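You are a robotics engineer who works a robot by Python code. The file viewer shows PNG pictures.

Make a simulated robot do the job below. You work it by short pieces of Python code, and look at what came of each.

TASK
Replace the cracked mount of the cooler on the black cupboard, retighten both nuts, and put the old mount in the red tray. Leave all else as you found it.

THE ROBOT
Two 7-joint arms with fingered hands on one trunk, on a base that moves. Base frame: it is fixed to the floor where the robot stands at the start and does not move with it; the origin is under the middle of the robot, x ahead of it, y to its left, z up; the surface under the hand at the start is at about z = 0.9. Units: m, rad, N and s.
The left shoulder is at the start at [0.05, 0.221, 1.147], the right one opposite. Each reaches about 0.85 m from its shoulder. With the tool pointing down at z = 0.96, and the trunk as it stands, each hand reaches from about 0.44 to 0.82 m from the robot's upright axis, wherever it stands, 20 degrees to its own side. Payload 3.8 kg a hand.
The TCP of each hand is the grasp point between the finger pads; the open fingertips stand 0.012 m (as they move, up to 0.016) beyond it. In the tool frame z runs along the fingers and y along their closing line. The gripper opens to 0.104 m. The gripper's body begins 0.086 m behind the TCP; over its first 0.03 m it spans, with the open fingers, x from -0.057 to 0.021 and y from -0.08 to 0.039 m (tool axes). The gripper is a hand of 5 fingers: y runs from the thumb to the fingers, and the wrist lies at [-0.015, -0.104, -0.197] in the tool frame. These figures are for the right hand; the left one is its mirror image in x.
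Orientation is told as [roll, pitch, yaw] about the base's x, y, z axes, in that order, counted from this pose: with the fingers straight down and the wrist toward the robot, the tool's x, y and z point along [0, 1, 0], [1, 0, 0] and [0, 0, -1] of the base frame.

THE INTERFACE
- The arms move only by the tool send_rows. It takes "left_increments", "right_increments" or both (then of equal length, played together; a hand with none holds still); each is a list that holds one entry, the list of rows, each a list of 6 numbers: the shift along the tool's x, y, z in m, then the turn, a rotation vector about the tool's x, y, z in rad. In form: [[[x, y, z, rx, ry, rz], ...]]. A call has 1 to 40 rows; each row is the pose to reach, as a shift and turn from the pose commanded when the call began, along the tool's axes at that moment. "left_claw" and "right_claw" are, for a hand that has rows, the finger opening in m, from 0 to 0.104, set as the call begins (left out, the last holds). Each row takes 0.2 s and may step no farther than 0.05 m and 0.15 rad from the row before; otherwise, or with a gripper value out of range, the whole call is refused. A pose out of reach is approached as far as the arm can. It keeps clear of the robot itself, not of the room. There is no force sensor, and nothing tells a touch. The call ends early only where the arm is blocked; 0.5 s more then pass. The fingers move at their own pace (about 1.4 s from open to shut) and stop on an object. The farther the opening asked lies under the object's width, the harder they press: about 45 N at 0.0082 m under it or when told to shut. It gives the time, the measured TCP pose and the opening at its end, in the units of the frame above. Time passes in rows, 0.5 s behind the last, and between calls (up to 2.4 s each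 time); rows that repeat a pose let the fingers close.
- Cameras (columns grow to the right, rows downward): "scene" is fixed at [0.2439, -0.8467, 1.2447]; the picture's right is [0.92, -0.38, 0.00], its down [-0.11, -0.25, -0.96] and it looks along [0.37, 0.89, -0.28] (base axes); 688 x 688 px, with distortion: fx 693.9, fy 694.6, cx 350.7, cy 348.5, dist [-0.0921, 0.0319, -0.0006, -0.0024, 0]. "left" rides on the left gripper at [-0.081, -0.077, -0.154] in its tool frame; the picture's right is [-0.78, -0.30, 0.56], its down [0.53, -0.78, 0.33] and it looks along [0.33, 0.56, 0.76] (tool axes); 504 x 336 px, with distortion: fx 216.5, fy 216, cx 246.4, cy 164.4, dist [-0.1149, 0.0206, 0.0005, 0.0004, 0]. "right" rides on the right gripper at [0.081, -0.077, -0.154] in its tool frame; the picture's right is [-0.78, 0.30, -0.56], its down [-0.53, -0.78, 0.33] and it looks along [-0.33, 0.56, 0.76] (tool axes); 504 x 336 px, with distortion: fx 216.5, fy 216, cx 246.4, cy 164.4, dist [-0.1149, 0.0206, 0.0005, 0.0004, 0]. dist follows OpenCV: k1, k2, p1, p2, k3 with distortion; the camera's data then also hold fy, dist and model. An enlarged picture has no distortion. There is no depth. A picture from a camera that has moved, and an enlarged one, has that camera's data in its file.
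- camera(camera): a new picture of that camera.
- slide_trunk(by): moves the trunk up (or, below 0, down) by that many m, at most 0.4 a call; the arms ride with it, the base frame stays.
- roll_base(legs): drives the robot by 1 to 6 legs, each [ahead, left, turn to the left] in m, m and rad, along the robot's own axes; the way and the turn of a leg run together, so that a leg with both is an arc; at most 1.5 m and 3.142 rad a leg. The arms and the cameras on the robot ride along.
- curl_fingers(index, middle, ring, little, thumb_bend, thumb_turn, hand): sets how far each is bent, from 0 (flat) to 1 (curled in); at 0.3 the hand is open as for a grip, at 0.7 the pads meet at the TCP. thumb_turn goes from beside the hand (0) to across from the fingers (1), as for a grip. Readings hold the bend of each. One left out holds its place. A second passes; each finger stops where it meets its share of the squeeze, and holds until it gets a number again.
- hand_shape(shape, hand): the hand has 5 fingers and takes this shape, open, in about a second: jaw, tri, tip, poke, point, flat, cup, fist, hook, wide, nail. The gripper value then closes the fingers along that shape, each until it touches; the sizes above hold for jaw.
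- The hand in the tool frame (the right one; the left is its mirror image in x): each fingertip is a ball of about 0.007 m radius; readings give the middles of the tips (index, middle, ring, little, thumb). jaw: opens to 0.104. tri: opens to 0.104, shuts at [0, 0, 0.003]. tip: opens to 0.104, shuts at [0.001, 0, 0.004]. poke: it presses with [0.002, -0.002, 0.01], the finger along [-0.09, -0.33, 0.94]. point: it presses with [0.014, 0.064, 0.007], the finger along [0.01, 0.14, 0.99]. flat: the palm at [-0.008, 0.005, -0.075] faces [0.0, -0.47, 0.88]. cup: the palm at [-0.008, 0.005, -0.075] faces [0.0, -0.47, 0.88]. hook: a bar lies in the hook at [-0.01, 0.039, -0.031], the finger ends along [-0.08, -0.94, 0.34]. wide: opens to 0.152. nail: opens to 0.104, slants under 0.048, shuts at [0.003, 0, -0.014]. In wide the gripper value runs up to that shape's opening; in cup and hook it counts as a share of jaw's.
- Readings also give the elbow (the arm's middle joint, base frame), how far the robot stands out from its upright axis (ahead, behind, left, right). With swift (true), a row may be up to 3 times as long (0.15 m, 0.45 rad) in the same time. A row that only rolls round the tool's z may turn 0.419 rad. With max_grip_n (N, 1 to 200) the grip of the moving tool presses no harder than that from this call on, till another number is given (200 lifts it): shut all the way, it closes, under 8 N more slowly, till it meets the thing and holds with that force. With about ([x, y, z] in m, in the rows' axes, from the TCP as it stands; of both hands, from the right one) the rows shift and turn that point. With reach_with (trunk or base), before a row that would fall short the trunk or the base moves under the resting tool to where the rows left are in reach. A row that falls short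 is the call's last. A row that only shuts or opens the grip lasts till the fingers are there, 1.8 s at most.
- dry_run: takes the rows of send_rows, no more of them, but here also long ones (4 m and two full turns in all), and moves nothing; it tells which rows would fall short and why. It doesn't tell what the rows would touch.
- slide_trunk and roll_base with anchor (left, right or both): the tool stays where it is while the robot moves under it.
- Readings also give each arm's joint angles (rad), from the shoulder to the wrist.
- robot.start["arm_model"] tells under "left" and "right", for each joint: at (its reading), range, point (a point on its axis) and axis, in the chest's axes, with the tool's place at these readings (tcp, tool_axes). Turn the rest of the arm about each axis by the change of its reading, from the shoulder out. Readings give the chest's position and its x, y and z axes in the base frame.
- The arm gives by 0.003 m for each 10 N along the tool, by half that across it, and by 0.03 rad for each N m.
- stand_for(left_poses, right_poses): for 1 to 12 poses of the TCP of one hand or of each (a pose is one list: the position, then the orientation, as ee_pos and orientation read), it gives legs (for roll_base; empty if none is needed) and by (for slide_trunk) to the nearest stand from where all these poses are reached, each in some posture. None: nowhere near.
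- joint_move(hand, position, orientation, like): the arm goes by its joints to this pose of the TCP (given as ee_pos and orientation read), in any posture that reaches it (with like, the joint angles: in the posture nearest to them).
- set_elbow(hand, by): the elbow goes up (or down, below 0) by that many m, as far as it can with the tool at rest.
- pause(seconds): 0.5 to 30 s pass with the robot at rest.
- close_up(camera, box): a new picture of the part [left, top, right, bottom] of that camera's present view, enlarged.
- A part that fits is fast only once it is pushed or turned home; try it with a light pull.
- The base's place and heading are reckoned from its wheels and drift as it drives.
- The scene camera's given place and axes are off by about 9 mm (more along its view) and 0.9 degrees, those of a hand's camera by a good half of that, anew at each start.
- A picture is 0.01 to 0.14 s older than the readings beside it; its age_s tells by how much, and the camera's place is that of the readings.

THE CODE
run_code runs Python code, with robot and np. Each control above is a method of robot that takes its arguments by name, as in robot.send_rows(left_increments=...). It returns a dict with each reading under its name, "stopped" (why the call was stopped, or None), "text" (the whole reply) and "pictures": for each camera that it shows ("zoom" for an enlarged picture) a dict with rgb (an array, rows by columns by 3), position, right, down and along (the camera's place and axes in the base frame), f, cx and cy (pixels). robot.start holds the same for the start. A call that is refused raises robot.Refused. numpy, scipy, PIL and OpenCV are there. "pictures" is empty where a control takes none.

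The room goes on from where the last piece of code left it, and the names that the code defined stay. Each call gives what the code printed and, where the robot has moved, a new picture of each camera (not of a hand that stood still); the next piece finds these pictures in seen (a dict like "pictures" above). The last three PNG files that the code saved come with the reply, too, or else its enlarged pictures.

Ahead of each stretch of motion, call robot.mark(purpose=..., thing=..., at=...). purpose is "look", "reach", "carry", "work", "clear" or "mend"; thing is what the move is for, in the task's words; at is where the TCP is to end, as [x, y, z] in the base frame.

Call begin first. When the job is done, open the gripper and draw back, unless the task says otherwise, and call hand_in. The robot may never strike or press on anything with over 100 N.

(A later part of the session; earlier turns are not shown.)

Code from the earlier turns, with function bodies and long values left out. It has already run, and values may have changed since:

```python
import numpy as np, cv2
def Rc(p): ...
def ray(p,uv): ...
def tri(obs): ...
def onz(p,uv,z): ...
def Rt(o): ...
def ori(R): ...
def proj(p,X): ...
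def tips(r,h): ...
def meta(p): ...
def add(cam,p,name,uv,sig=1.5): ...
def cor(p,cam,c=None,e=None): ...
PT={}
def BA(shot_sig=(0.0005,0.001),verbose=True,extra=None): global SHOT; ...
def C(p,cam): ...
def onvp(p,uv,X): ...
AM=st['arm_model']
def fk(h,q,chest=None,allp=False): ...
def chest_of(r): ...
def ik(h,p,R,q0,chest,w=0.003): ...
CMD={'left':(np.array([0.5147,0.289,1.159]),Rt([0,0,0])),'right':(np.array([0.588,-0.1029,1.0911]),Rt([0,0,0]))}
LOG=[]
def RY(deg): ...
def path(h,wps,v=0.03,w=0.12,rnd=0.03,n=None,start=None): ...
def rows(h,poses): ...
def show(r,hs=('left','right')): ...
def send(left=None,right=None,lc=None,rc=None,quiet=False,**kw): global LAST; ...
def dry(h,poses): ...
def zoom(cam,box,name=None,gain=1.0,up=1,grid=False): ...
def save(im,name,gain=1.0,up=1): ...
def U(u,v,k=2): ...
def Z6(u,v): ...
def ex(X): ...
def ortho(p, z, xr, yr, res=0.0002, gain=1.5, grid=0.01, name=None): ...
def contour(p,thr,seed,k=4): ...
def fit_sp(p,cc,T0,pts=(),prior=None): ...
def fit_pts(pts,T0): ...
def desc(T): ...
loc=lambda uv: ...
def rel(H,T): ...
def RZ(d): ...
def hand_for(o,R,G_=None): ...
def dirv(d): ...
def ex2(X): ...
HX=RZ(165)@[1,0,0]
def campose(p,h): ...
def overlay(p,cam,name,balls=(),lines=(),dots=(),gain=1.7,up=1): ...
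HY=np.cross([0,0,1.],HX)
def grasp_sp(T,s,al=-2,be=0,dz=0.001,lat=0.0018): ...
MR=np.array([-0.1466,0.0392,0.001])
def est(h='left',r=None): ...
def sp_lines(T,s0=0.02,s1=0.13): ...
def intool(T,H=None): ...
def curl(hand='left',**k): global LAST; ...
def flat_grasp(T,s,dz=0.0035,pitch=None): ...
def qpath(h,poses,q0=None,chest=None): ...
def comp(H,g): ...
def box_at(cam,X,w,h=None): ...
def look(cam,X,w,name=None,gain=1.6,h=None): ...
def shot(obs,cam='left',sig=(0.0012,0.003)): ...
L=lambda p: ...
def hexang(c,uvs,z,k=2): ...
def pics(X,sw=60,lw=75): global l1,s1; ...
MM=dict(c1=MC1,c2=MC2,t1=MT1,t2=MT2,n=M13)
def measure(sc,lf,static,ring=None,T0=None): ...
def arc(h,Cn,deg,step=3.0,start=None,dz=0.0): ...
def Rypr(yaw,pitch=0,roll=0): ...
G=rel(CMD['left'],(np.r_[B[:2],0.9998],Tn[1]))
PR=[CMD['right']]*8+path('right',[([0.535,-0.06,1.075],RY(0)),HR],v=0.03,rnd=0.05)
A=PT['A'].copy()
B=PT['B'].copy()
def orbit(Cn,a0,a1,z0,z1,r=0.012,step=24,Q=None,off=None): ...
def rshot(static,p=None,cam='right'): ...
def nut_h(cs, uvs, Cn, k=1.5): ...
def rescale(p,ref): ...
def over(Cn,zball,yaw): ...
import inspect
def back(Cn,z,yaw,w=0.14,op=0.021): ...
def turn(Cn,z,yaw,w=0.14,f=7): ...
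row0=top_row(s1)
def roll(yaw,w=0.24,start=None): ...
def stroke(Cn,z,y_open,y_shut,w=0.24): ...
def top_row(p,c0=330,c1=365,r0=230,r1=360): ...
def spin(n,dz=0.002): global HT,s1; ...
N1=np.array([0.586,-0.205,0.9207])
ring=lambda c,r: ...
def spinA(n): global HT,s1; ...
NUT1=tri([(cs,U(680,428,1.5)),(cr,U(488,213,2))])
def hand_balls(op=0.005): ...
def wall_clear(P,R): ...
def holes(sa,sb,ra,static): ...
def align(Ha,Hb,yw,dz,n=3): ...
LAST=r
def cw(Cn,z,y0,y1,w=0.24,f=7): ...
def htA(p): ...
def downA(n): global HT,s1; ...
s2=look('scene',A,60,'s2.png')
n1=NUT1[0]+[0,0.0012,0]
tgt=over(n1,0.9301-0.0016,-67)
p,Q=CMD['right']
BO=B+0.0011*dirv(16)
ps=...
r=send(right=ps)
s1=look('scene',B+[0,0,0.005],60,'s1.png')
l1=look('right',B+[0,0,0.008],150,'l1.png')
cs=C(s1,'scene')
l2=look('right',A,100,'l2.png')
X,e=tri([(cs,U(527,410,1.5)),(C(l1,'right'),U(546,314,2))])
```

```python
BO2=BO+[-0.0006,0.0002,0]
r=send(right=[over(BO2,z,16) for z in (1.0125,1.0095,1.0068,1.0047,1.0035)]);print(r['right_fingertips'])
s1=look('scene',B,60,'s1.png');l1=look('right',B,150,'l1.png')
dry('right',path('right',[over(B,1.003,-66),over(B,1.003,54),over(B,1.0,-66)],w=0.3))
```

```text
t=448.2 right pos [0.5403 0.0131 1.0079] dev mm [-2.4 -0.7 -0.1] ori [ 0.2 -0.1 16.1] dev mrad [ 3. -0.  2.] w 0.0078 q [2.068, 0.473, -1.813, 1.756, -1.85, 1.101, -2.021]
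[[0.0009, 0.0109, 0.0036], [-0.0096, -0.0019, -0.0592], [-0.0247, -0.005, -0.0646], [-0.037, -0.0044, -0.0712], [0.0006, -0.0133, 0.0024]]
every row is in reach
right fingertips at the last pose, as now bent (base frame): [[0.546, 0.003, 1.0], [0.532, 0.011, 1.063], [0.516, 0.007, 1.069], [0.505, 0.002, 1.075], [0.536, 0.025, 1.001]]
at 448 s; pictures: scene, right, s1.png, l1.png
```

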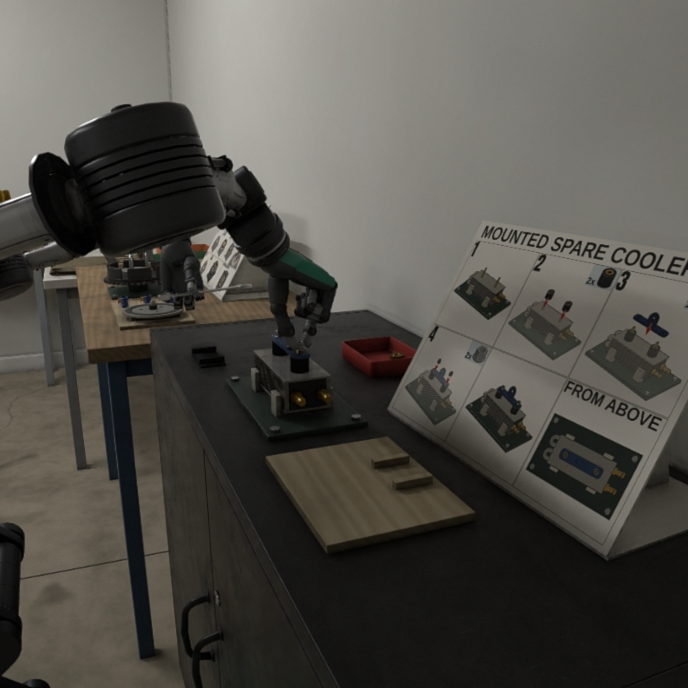

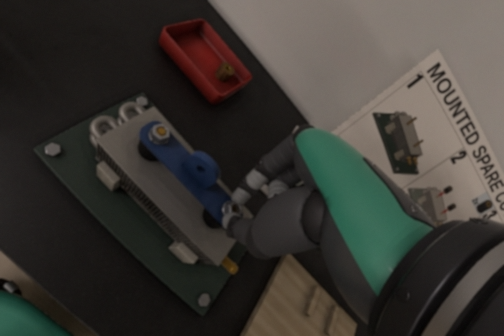

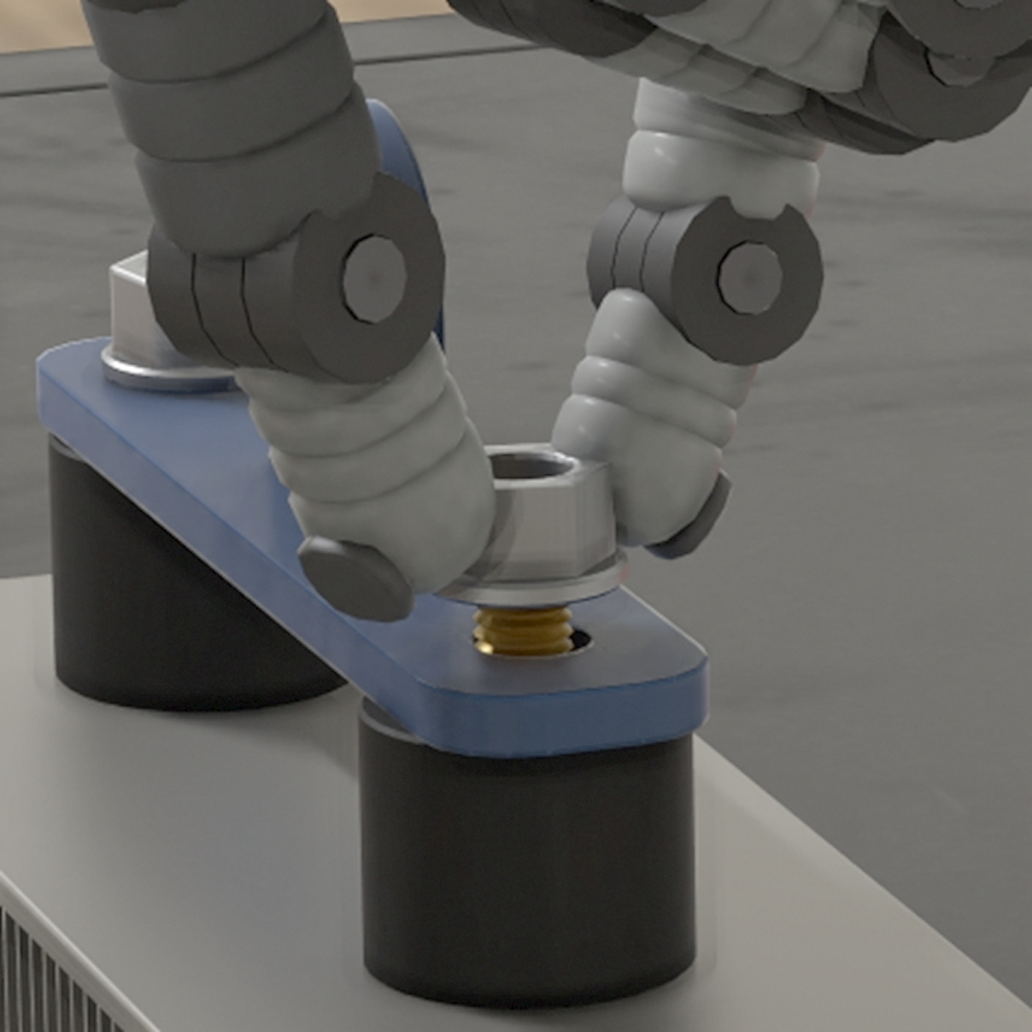

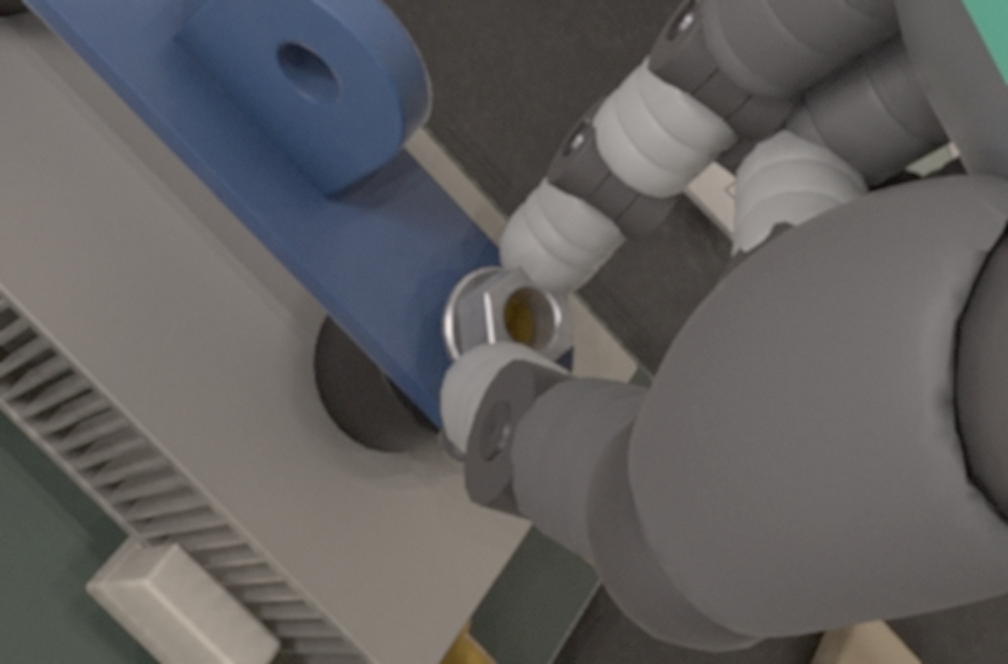

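```python
robot.mark(purpose='work',thing='screw the right nut down by hand',at=list(over(B,1.0,-65)[0]))
r=send(right=path('right',[over(B,1.0027,-65)],w=0.14));print(r['right_fingertips'])
def htB(p): return 0.58e-3+(row0-top_row(p,c0=346,c1=358,r0=270,r1=370))/8.01e3
s1=look('scene',B,60);crops=[s1['rgb'][270:470,270:430]];print(htB(s1))
cw(B,1.0030,54.5,-65.5)
s1=look('scene',B,60,'s1.png');HT=htB(s1);print(HT);crops.append(s1['rgb'][270:470,270:430]);save(np.hstack(crops),'m.png',1.6,3)
```

```text
t=450.9 right pos [0.5402 0.0126 1.0082] dev mm [-2.  -0.7  1. ] ori [ -0.2   0.1 -64.9] dev mrad [1. 4. 1.] w 0.0086 q [2.066, -0.024, -1.868, 1.213, -1.618, 1.854, -0.894]
[[0.0009, 0.0109, 0.0036], [-0.0096, -0.0019, -0.0592], [-0.0247, -0.004, -0.0641], [-0.037, -0.0044, -0.0712], [-0.0001, -0.0128, 0.0032]]
0.0039002813759368444
t 458.1 yaw -65.4 z 1.0064 tips [0.0012, 0.0104, 0.0043] [-0.0009, -0.0134, 0.0026] None
0.0034914793989295825
at 458 s; pictures: scene, right, s1.png, m.png
```

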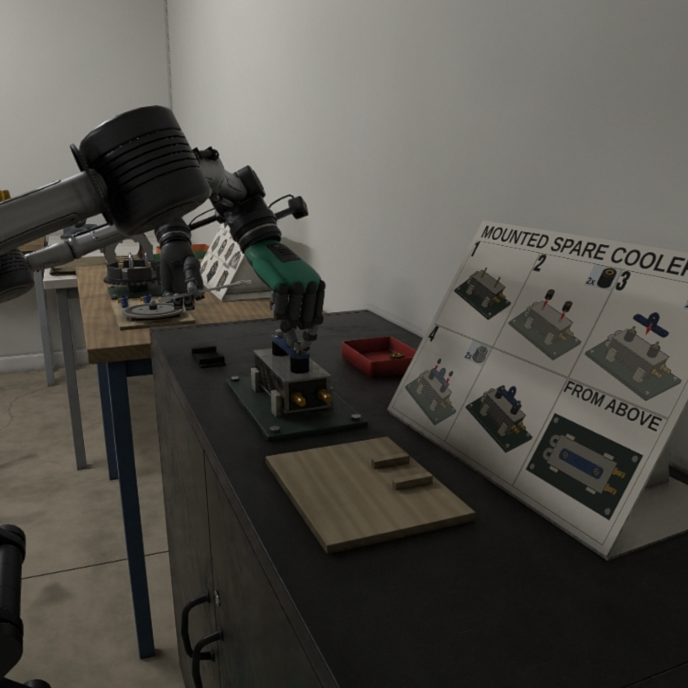

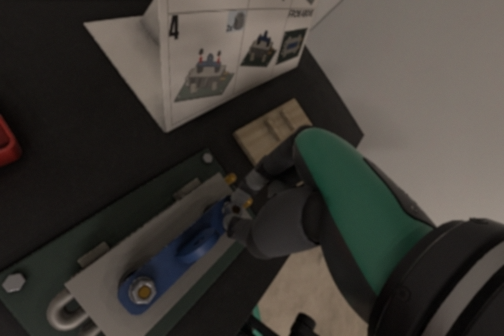

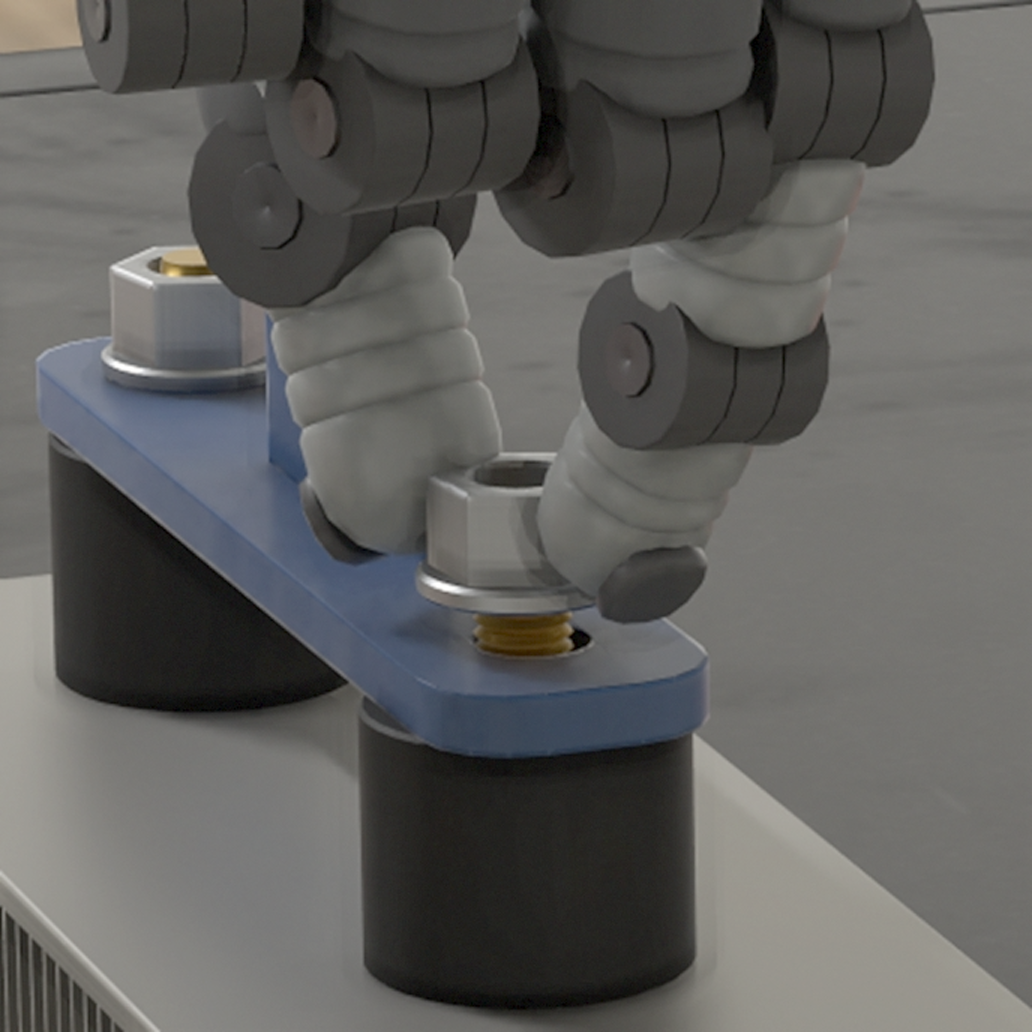

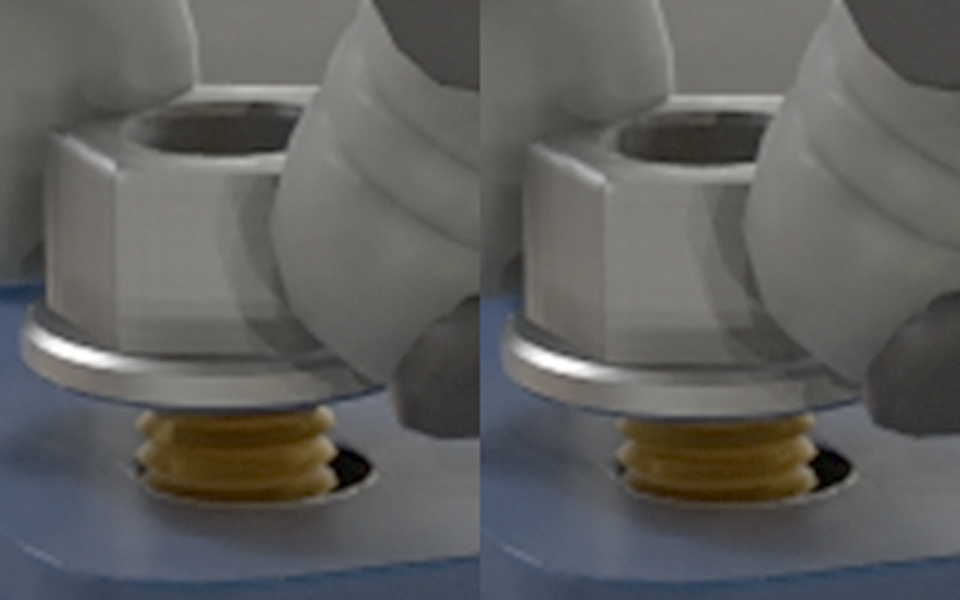

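```python
def downB(n):
    global HT,s1
    for k in range(n):
        cw(B,max(0.9997,B[2]+HT-0.0021),54.5,-65.5)
        s1=look('scene',B,60);h=htB(s1)
        print('height',round(h*1e3,2));crops.append(s1['rgb'][280:480,270:430])
        d=HT-h;HT=h
        if not 0.00025<d<0.0006 or LAST['stopped']: break
crops=[];downB(10);save(np.vstack([np.hstack(crops[:5]),np.hstack(crops[-5:])]),'m.png',1.6,1.5)
```

```text
t 465.5 yaw -65.3 z 1.0076 tips [0.0015, 0.01, 0.0043] [-0.0013, -0.0133, 0.0029] None
height 3.09
t 472.9 yaw -65.8 z 1.0057 tips [0.0012, 0.0118, 0.0034] [-0.0003, -0.0127, 0.0031] None
height 2.69
t 480.1 yaw -65.6 z 1.0071 tips [0.0014, 0.0117, 0.0033] [-0.0005, -0.0121, 0.0033] None
height 2.28
t 487.3 yaw -65.4 z 1.0058 tips [0.001, 0.0111, 0.0034] [0.0, -0.0137, 0.0031] None
height 1.86
t 494.6 yaw -65.7 z 1.0057 tips [0.0006, 0.01, 0.0052] [0.0005, -0.0142, 0.0033] None
height 1.46
t 501.7 yaw -65.6 z 1.0041 tips [0.0002, 0.0112, 0.0035] [-0.0005, -0.0131, 0.0029] None
height 1.05
t 509.5 yaw -65.5 z 1.0039 tips [0.001, 0.0111, 0.0045] [0.0, -0.0125, 0.0026] None
height 0.63
t 517.3 yaw -65.5 z 1.004 tips [0.0015, 0.0114, 0.0038] [0.0015, -0.013, 0.0035] None
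height 0.2
t 525.6 yaw -65.4 z 1.0045 tips [0.0011, 0.0114, 0.0048] [0.0003, -0.0129, 0.0039] None
height -0.22
t 533.3 yaw -65.5 z 1.0031 tips [0.0021, 0.0101, 0.0042] [-0.0014, -0.0129, 0.0028] None
height -0.61
at 533 s; pictures: scene, right, m.png
```

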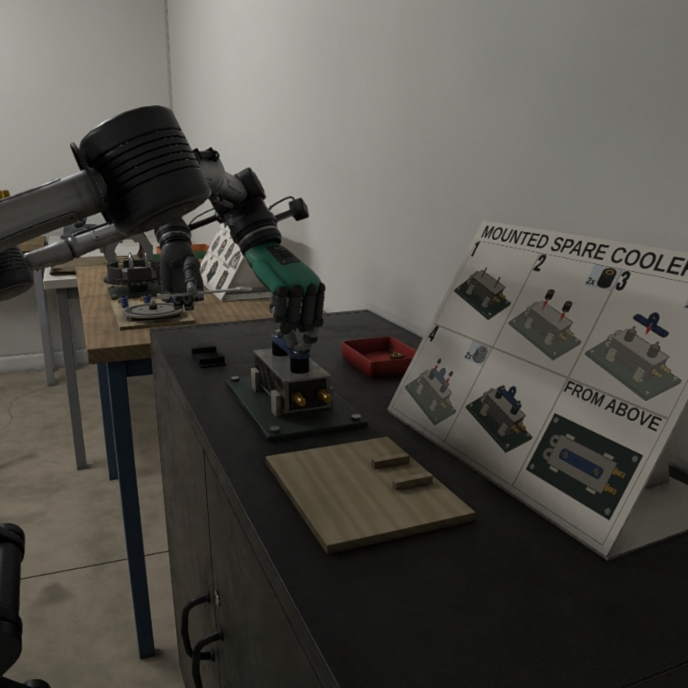

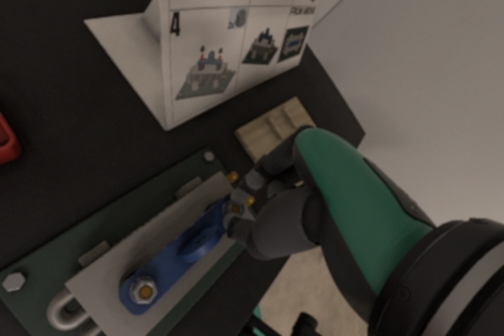

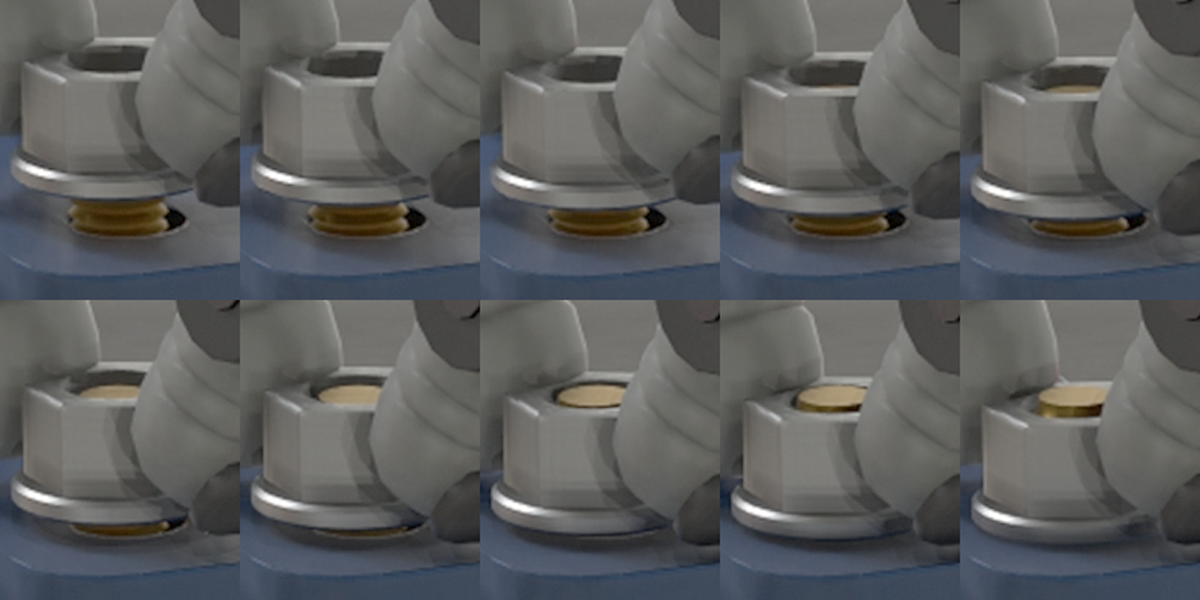

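```python
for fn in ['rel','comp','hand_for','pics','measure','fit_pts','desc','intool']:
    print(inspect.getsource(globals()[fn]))
print(G)
print(robot.start['right_ee_pos'],robot.start['right_orientation'])
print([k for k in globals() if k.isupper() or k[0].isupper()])
for l,c in LOG:
    if 40<l['t']<75: print(l['t'],l['left_ee_pos'],np.round(np.degrees(l['left_orientation']),1),l['left_joint angles'],l['right_ee_pos'])
```

```text
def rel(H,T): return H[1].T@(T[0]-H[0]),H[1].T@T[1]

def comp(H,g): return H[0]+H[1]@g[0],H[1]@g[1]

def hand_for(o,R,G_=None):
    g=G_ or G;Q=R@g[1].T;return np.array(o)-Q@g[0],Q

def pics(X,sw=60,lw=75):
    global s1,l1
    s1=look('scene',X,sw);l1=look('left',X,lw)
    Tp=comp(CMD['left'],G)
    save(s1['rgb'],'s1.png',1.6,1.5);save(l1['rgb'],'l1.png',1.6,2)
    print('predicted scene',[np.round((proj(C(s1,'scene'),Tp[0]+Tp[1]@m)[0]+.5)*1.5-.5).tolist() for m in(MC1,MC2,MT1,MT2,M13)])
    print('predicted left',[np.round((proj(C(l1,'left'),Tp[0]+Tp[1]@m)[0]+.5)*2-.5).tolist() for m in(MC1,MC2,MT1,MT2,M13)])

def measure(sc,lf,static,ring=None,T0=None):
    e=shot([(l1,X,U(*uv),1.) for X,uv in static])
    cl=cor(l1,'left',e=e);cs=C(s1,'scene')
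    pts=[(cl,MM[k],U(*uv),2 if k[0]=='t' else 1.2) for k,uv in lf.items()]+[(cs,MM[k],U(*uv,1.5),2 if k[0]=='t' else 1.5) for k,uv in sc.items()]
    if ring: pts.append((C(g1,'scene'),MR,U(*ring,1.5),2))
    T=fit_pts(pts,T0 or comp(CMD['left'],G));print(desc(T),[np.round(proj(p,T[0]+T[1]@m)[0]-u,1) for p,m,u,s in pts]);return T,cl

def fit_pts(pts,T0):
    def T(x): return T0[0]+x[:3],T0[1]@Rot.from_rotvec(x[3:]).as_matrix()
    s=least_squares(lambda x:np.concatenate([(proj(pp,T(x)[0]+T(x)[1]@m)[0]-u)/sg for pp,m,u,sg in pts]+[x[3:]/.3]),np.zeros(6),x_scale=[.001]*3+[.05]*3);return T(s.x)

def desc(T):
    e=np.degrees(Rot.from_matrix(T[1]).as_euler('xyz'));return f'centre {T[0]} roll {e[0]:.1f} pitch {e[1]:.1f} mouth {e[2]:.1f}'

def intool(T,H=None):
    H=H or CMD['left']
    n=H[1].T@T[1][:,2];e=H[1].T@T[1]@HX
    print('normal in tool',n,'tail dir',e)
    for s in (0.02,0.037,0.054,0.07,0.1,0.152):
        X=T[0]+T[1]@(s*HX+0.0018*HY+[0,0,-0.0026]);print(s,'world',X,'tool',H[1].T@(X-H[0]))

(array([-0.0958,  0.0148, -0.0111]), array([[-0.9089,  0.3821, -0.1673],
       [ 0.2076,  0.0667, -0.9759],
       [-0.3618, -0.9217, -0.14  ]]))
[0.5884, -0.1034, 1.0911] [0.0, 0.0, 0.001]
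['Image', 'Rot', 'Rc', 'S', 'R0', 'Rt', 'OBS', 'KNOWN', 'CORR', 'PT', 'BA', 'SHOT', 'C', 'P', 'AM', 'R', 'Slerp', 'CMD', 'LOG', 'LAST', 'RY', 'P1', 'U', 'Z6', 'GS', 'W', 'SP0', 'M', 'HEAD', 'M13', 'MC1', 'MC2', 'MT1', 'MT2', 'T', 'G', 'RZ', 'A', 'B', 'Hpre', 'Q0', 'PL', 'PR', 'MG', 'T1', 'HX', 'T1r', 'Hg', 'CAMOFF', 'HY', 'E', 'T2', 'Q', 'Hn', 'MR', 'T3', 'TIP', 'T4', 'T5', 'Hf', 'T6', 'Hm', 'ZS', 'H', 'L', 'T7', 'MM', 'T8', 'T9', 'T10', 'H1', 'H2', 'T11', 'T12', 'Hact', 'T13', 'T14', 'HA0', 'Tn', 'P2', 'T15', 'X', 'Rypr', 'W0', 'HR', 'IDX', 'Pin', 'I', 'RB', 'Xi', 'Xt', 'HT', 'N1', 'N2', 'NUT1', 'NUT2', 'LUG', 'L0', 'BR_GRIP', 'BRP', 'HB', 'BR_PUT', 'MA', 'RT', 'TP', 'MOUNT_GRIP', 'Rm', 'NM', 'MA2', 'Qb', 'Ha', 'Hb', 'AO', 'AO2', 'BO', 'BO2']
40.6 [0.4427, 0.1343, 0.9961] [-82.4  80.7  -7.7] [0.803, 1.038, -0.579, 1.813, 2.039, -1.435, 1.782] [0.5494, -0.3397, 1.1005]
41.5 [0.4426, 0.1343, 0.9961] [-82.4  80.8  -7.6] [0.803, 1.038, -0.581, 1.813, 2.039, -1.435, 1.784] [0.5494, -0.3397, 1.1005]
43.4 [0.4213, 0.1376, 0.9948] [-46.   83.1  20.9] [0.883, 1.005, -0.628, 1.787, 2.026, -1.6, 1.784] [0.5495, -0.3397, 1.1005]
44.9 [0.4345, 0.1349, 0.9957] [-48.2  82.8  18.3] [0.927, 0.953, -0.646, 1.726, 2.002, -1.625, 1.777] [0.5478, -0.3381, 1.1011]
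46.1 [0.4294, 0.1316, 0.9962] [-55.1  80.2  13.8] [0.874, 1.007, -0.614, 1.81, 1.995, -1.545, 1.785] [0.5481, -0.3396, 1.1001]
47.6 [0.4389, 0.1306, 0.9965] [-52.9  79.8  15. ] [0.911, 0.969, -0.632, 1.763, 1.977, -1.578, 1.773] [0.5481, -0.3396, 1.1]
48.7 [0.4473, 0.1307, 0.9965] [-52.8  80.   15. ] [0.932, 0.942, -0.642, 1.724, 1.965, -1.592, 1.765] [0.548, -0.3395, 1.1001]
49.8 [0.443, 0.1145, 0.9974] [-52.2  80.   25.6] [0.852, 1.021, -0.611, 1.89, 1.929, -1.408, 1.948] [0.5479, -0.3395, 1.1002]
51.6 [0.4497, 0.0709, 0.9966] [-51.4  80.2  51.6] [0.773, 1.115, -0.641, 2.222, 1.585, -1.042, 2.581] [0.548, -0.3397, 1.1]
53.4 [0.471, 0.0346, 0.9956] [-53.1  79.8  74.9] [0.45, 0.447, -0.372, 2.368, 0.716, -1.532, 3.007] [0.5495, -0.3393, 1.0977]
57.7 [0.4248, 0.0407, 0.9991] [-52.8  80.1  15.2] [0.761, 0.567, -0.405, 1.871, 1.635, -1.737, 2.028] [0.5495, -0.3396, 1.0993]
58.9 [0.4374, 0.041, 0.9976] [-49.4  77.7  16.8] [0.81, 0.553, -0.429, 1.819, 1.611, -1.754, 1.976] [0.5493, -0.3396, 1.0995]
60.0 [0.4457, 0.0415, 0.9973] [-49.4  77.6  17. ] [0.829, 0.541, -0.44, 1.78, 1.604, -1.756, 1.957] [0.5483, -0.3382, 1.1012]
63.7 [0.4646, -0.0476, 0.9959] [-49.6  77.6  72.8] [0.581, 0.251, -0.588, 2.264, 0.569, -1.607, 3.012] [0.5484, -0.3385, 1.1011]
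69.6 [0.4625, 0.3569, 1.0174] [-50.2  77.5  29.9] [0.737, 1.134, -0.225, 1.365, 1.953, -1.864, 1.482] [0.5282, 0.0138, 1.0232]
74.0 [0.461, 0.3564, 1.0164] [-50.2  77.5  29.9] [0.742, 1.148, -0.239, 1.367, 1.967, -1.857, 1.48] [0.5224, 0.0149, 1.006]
at 533 s; pictures: none, as the robot has not moved
```

```python
Tp=comp(CMD['left'],G);print(desc(Tp));print(MM,MR,HX,HY,PR if 'PR' in globals() else None)
pics(Tp[0]-0.012*dirv(12),70,100)
g1=look('scene',Tp[0]-0.08*dirv(12),150,'g1.png')
```

```text
centre [0.56 0.35 1.02] roll -0.0 pitch 0.0 mouth 12.0
{'c1': array([-0.0042,  0.0067,  0.    ]), 'c2': array([-0.0042, -0.0067,  0.    ]), 't1': array([0.0099, 0.0072, 0.    ]), 't2': array([ 0.0101, -0.0071,  0.    ]), 'n': array([-0.0312,  0.0062, -0.0006])} [-0.1466  0.0392  0.001 ] [-0.9659  0.2588  0.    ] [-0.2588 -0.9659  0.    ] [(array([ 0.55, -0.34,  1.1 ]), array([[ 0.,  1.,  0.],
       [ 1.,  0.,  0.],
       [ 0.,  0., -1.]])), (array([ 0.55, -0.34,  1.1 ]), array([[ 0.,  1.,  0.],
       [ 1.,  0.,  0.],
       [ 0.,  0., -1.]])), (array([ 0.55, -0.34,  1.1 ]), array([[ 0.,  1.,  0.],
       [ 1.,  0.,  0.],
       [ 0.,  0., -1.]])), (array([ 0.55, -0.34,  1.1 ]), array([[ 0.,  1.,  0.],
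       [ 1.,  0.,  0.],
       [ 0.,  0., -1.]])), (array([ 0.55, -0.34,  1.1 ]), array([[ 0.,  1.,  0.],
       [ 1.,  0.,  0.],
       [ 0.,  0., -1.]])), (array([ 0.55, -0.34,  1.1 ]), array([[ 0.,  1.,  0.],
       [ 1.,  0.,  0.],
       [ 0.,  0., -1.]])), (array([ 0.55, -0.34,  1.1 ]), array([[ 0.,  1.,  0.],
       [ 1.,  0.,  0.],
       [ 0.,  0., -1.]])), (array([ 0.55, -0.34,  1.1 ]), array([[ 0.,  1.,  0.],
       [ 1.,  0.,  0.],
       [ 0.,  0., -1.]])), (array([ 0.5493, -0.3277,  1.0989]), array([[-0.,  1.,  0.],
       [ 1.,  0.,  0.],
       [ 0.,  0., -1.]])), (array([ 0.548 , -0.3031,  1.0967]), array([[-0.,  1.,  0.],
       [ 1.,  0.,  0.],
       [ 0.,  0., -1.]])), (array([ 0.5464, -0.2736,  1.0941]), array([[-0.,  1.,  0.],
       [ 1.,  0.,  0.],
       [ 0.,  0., -1.]])), (array([ 0.5449, -0.2442,  1.0914]), array([[-0.,  1.,  0.],
       [ 1.,  0.,  0.],
       [ 0.,  0., -1.]])), (array([ 0.5433, -0.2147,  1.0888]), array([[ 0.,  1.,  0.],
       [ 1.,  0.,  0.],
       [ 0.,  0., -1.]])), (array([ 0.5417, -0.1852,  1.0862]), array([[ 0.,  1.,  0.],
       [ 1.,  0.,  0.],
       [ 0.,  0., -1.]])), (array([ 0.5401, -0.1557,  1.0835]), array([[ 0.,  1.,  0.],
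       [ 1.,  0.,  0.],
       [ 0.,  0., -1.]])), (array([ 0.5385, -0.1262,  1.0809]), array([[ 0.,  1.,  0.],
       [ 1.,  0.,  0.],
       [ 0.,  0., -1.]])), (array([ 0.537 , -0.0968,  1.0781]), array([[ 0.,  1.,  0.],
       [ 1.,  0.,  0.],
       [ 0.,  0., -1.]])), (array([ 0.5354, -0.0686,  1.0719]), array([[ 0.,  1.,  0.],
       [ 1.,  0.,  0.],
       [ 0.,  0., -1.]])), (array([ 0.5338, -0.0421,  1.0608]), array([[ 0.,  1.,  0.],
       [ 1.,  0.,  0.],
       [ 0.,  0., -1.]])), (array([ 0.5322, -0.0174,  1.0452]), array([[ 0.,  1.,  0.],
       [ 1.,  0.,  0.],
       [ 0.,  0., -1.]])), (array([0.5308, 0.0028, 1.0311]), array([[ 0.,  1.,  0.],
       [ 1.,  0.,  0.],
       [ 0.,  0., -1.]])), (array([0.5301, 0.0129, 1.024 ]), array([[ 0.,  1.,  0.],
       [ 1.,  0.,  0.],
       [ 0.,  0., -1.]]))]
predicted scene [[561.0, 510.0], [611.0, 527.0], [661.0, 497.0], [716.0, 515.0], [364.0, 539.0]]
predicted left [[500.0, 238.0], [607.0, 284.0], [618.0, 68.0], [732.0, 125.0], [293.0, 521.0]]
at 533 s; pictures: s1.png, l1.png, g1.png
```

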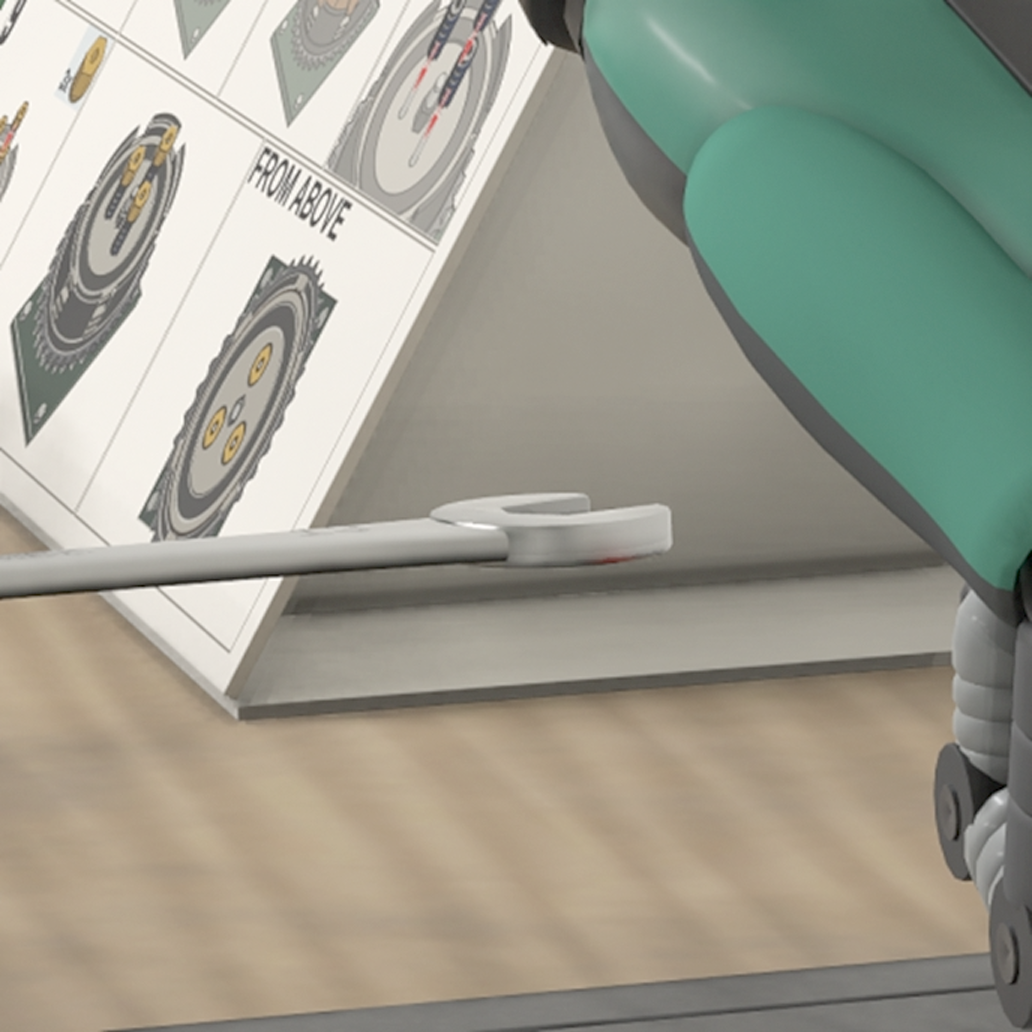

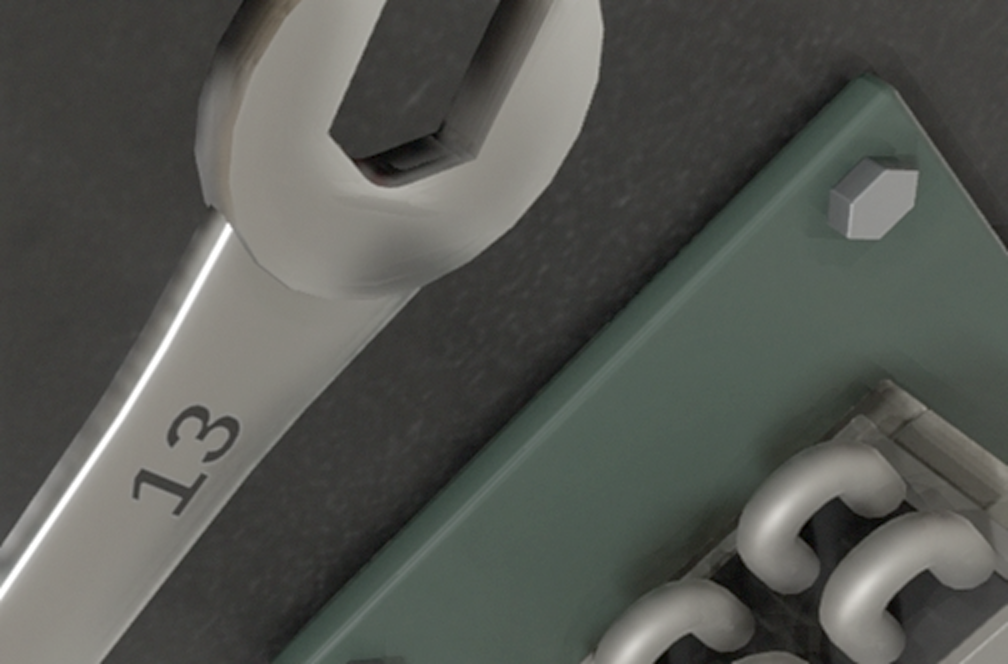

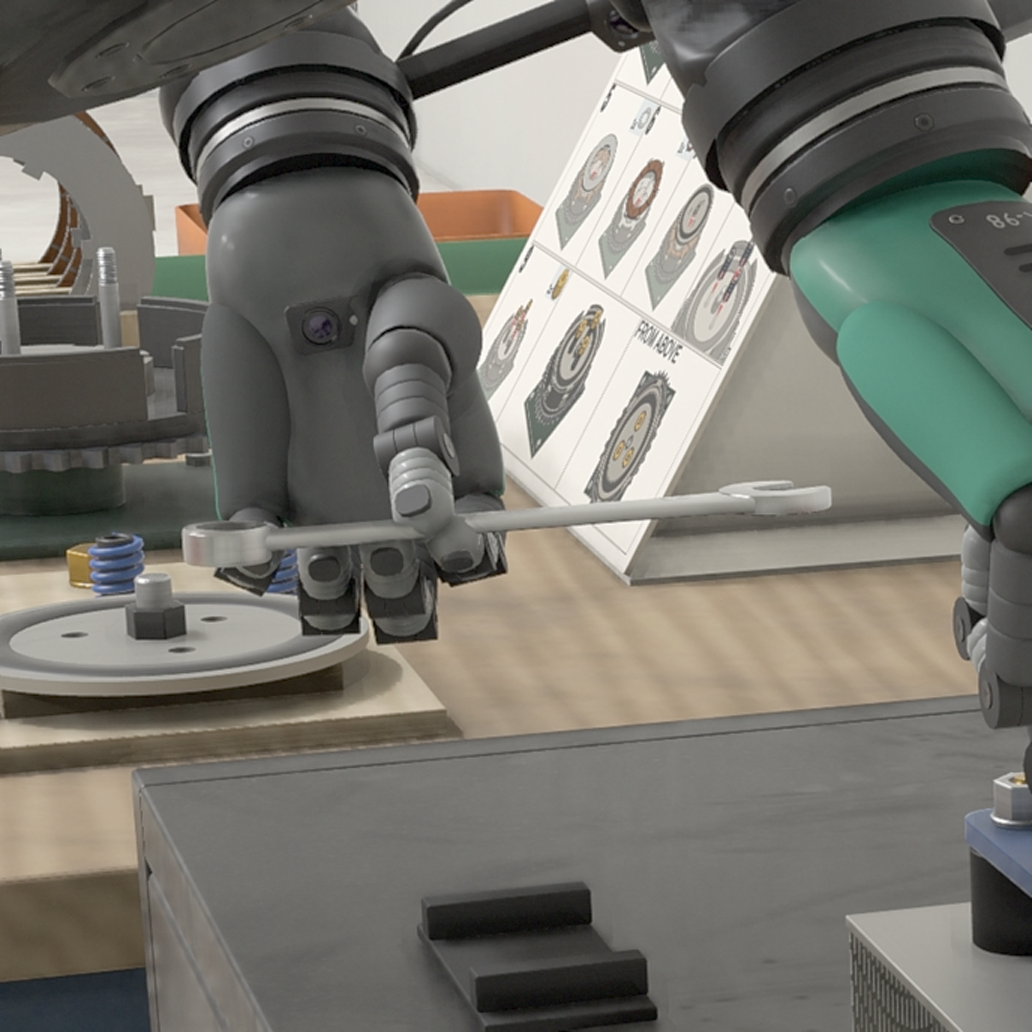

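```python
l1=look('left',Tp[0]+[-0.012,0.012,0],130,'l1.png');s1=look('scene',Tp[0]+[-0.005,0.018,0],45,'s1.png')
print(LAST['left_fingertips'],LAST['left_grip_width'],LAST['left_ee_pos'],LAST['left_orientation'])
```

```text
[[-0.005, 0.0053, 0.0037], [0.0117, 0.0028, 0.0035], [0.027, 0.0021, -0.001], [0.0425, 0.0011, -0.013], [-0.0003, -0.0047, 0.0036]] 0.0001 [0.4597, 0.3573, 1.018] [-0.878, 1.354, 0.521]
at 533 s; pictures: l1.png, s1.png
```

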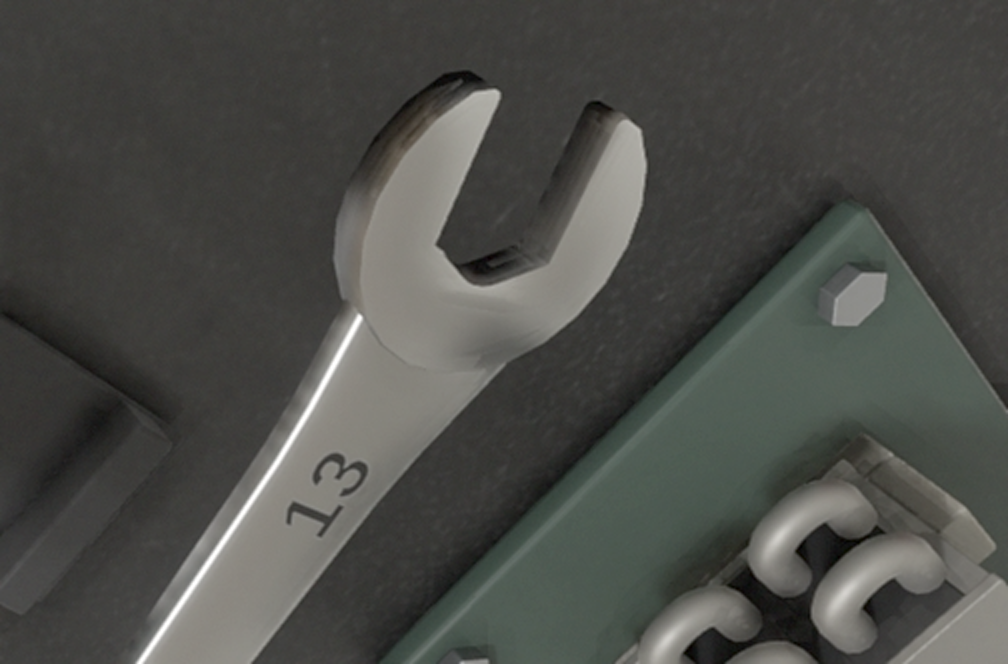

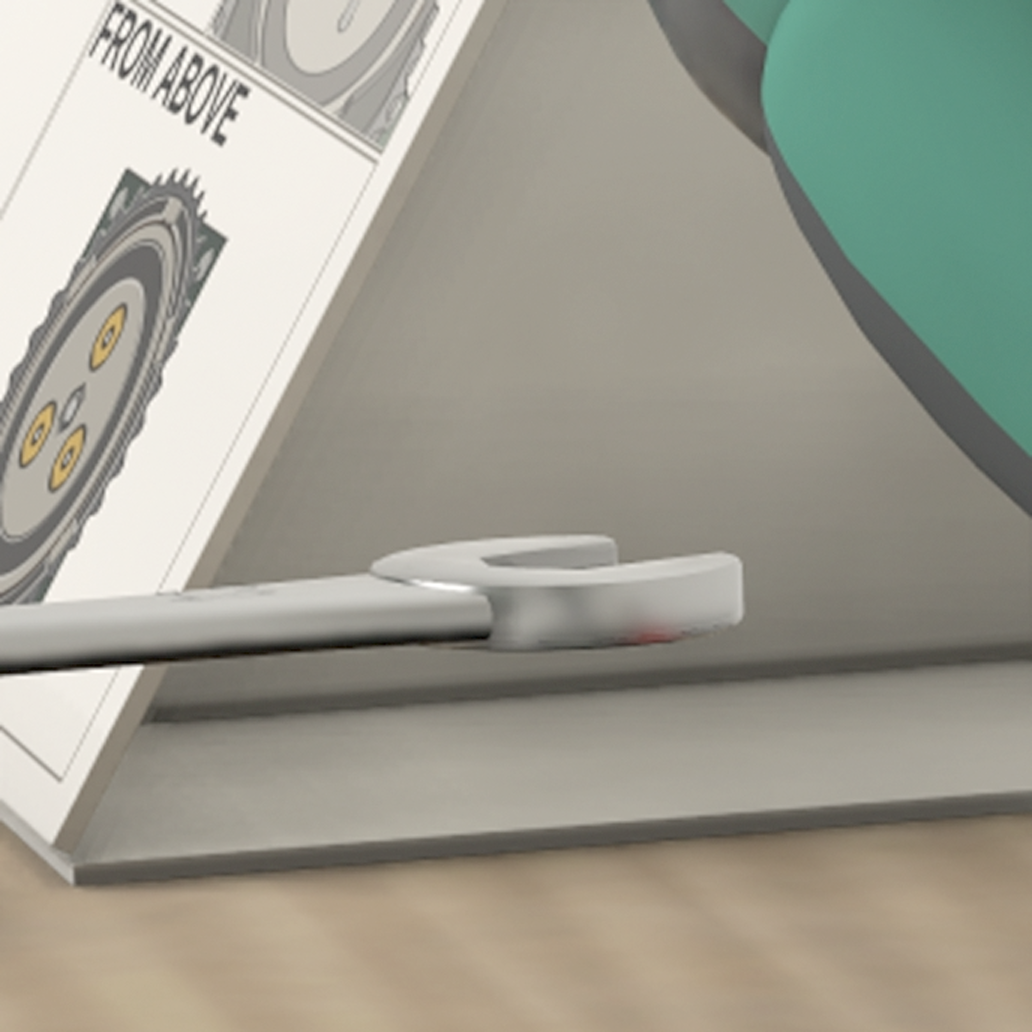

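```python
G_old=G
T,cl=measure({'t1':(611,539),'t2':(728,552),'n':(225,590)},{'c1':(437,246),'c2':(551,260),'t1':(500,92),'t2':(627,118),'n':(330,495)},[(PT['fl'],(859,296))],ring=(226,527))
Gn=rel(CMD['left'],T);print(Gn);intool(T);print('old');intool(comp(CMD['left'],G))
```

```text
shot corr [-0.1951 -0.1642  0.1929 -0.5977  0.2013 -0.4332] res [0.  0.1]
centre [0.5584 0.3691 1.0178] roll -3.3 pitch 2.8 mouth 24.5 [array([-0.1, -0.2]), array([-0.3,  1.3]), array([-2. ,  0.5]), array([-2.5, -0.9]), array([ 1.3, -0.7]), array([ 3. , -1.3]), array([ 1.1, -1.8]), array([-1.7,  1.4]), array([ 1.5, -1.6])]
(array([-0.0904,  0.0187, -0.0292]), array([[-0.796 ,  0.5802, -0.1727],
       [ 0.2638,  0.0757, -0.9616],
       [-0.5448, -0.811 , -0.2133]]))
normal in tool [-0.1727 -0.9616 -0.2133] tail dir [ 0.919  -0.2352  0.3164]
0.02 world [0.5389 0.3639 1.016 ] tool [-0.0722  0.0162 -0.0206]
0.037 world [0.5222 0.3611 1.0165] tool [-0.0566  0.0122 -0.0153]
0.054 world [0.5054 0.3583 1.0171] tool [-0.0409  0.0082 -0.0099]
0.07 world [0.4896 0.3556 1.0176] tool [-0.0262  0.0045 -0.0048]
0.1 world [0.4601 0.3507 1.0185] tool [ 0.0013 -0.0026  0.0047]
0.152 world [0.4088 0.3421 1.0202] tool [ 0.0491 -0.0148  0.0211]
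old
normal in tool [-0.1673 -0.9759 -0.14  ] tail dir [ 0.9768 -0.1833  0.1109]
0.02 world [0.5399 0.3492 1.0174] tool [-0.0761  0.0135 -0.0067]
0.037 world [0.523  0.3501 1.0174] tool [-0.0595  0.0104 -0.0048]
0.054 world [0.506  0.351  1.0174] tool [-0.0429  0.0072 -0.003 ]
0.07 world [0.49   0.3519 1.0174] tool [-0.0272  0.0043 -0.0012]
0.1 world [0.46   0.3534 1.0174] tool [ 0.0021 -0.0012  0.0021]
0.152 world [0.4081 0.3562 1.0174] tool [ 0.0529 -0.0107  0.0079]
at 533 s; pictures: none, as the robot has not moved
```

```python
G=Gn;ch=chest_of(LAST)
print(np.array(AM['left']['range']).T)
for nm,Cn,m0 in (('A',A,42),('B',B,39)):
    H0=hand_for(np.r_[Cn[:2],1.0]-0.02*dirv(m0),RZ(m0));H1=hand_for(np.r_[Cn[:2],1.0],RZ(m0))
    ps=path('left',[H0],v=0.03)+[H1]+arc('left',Cn,-70,10,start=H1)
    print(nm,'\n',np.round(qpath('left',ps)[-9:],2));dry('left',ps)
```

```text
[[-1.1519 -0.4014 -2.5656  0.0349 -2.8623 -2.0071 -3.002 ]
 [ 2.9671  2.5656  2.5656  2.5133  2.8623  2.0071  3.002 ]]
A 
 [[ 0.75  0.88 -0.54  2.2   1.43 -1.34  2.57  0.01]
 [ 0.76  0.89 -0.53  2.15  1.46 -1.34  2.51  0.01]
 [ 0.77  0.89 -0.5   2.05  1.6  -1.43  2.27  0.02]
 [ 0.81  0.86 -0.5   1.93  1.7  -1.54  2.05  0.02]
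 [ 0.88  0.82 -0.52  1.79  1.76 -1.68  1.85  0.02]
 [ 0.97  0.76 -0.56  1.64  1.79 -1.82  1.66  0.02]
 [ 1.06  0.69 -0.61  1.47  1.78 -1.96  1.47  0.02]
 [ 1.28  0.71 -0.9   1.28  1.89 -1.98  1.23  0.06]
 [ 1.55  0.66 -1.3   1.08  2.05 -1.98  0.95  0.1 ]]
every row is in reach
left fingertips at the last pose, as now bent (base frame): [[0.473, 0.165, 0.992], [0.466, 0.181, 0.991], [0.463, 0.196, 0.99], [0.466, 0.216, 0.991], [0.469, 0.171, 1.001]]
B 
 [[ 0.89  0.64 -0.73  2.14  1.27 -1.38  2.69  0.  ]
 [ 0.9   0.65 -0.71  2.1   1.3  -1.38  2.63  0.01]
 [ 0.9   0.66 -0.67  2.01  1.46 -1.44  2.39  0.02]
 [ 0.93  0.65 -0.65  1.9   1.58 -1.53  2.16  0.02]
 [ 0.98  0.63 -0.65  1.77  1.66 -1.65  1.95  0.02]
 [ 1.05  0.58 -0.67  1.62  1.71 -1.77  1.75  0.02]
 [ 1.13  0.52 -0.71  1.45  1.73 -1.9   1.55  0.02]
 [ 1.26  0.49 -0.84  1.26  1.78 -1.98  1.33  0.04]
 [ 1.49  0.45 -1.17  1.04  1.95 -1.98  1.06  0.08]]
every row is in reach
left fingertips at the last pose, as now bent (base frame): [[0.474, 0.079, 0.992], [0.468, 0.095, 0.991], [0.466, 0.11, 0.99], [0.47, 0.13, 0.991], [0.471, 0.084, 1.001]]
at 533 s; pictures: scene
```

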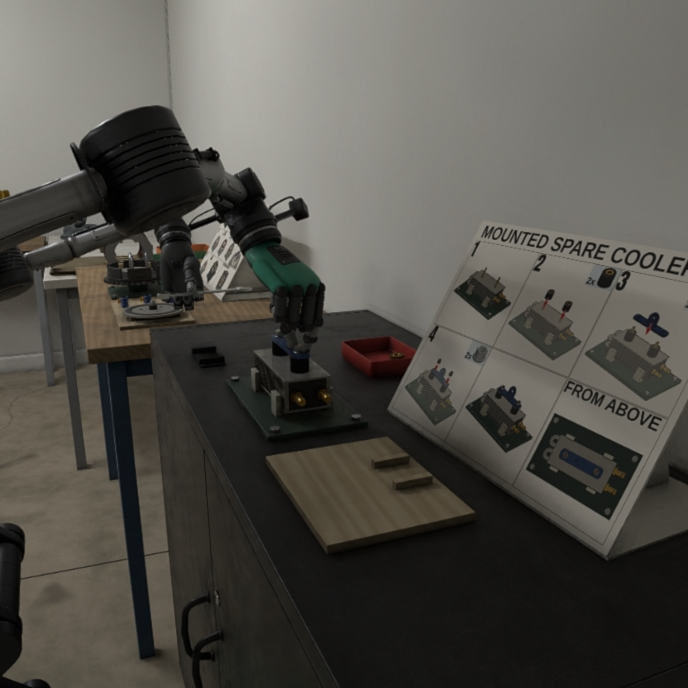

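```python
p,Q=CMD['right']
robot.mark(purpose='clear',thing='right nut, run down by hand',at=[0.55,-0.34,1.10])
r=send(right=[(p,Q),(p+[0,0,0.008],Q),(p+[0,-0.002,0.028],Q)],rc=0.021,quiet=True)
PR=path('right',[(p+[0.003,-0.05,0.07],RY(-52)),(np.array([0.55,-0.34,1.10]),RY(0))],v=0.04,w=0.13,rnd=0.03)
m0=42.0;pre=np.r_[A[:2],1.0015]-0.020*dirv(m0)
H0=hand_for(pre,RZ(m0));Hm=hand_for(pre-0.03*dirv(m0-25)+[0,0.0,0.012],RZ(m0-2))
PL=[CMD['left']]*2+path('left',[Hm,H0],v=0.03,w=0.08,rnd=0.025)
print(np.round([comp(h,G)[0] for h in PL],3),len(PR))
robot.mark(purpose='carry',thing='spanner, to the left nut',at=list(H0[0]))
r=send(left=PL,right=PR)
pics(A-0.008*dirv(m0),60,100)
```

```text
[[0.558 0.369 1.018]
 [0.558 0.369 1.018]
 [0.556 0.359 1.018]
 [0.552 0.337 1.017]
 [0.547 0.312 1.017]
 [0.542 0.287 1.016]
 [0.537 0.261 1.016]
 [0.532 0.236 1.016]
 [0.526 0.21  1.015]
 [0.521 0.185 1.015]
 [0.516 0.159 1.015]
 [0.51  0.134 1.014]
 [0.505 0.108 1.014]
 [0.503 0.087 1.012]
 [0.518 0.087 1.006]
 [0.528 0.09  1.002]] 11
t=538.9 left pos [0.4421 0.0487 0.9988] dev mm [1.6 0.7 1.2] ori [-39.6  74.   57.2] dev mrad [-0. -4. -2.] w 0.0001 q [0.784, 0.911, -0.569, 2.206, 1.456, -1.314, 2.571]
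t=538.9 right pos [ 0.5486 -0.3402  1.1008] dev mm [-1.4 -0.2  0.8] ori [0.2 0.1 0. ] dev mrad [ 3.  2. -0.] w 0.0202 q [2.314, 1.241, -1.848, 1.758, -1.644, 1.262, -2.611]
predicted scene [[364.0, 553.0], [500.0, 570.0], [444.0, 515.0], [588.0, 532.0], [201.0, 635.0]]
predicted left [[325.0, 555.0], [468.0, 574.0], [395.0, 365.0], [554.0, 391.0], [201.0, 863.0]]
at 539 s; pictures: scene, right, left, s1.png, l1.png
```

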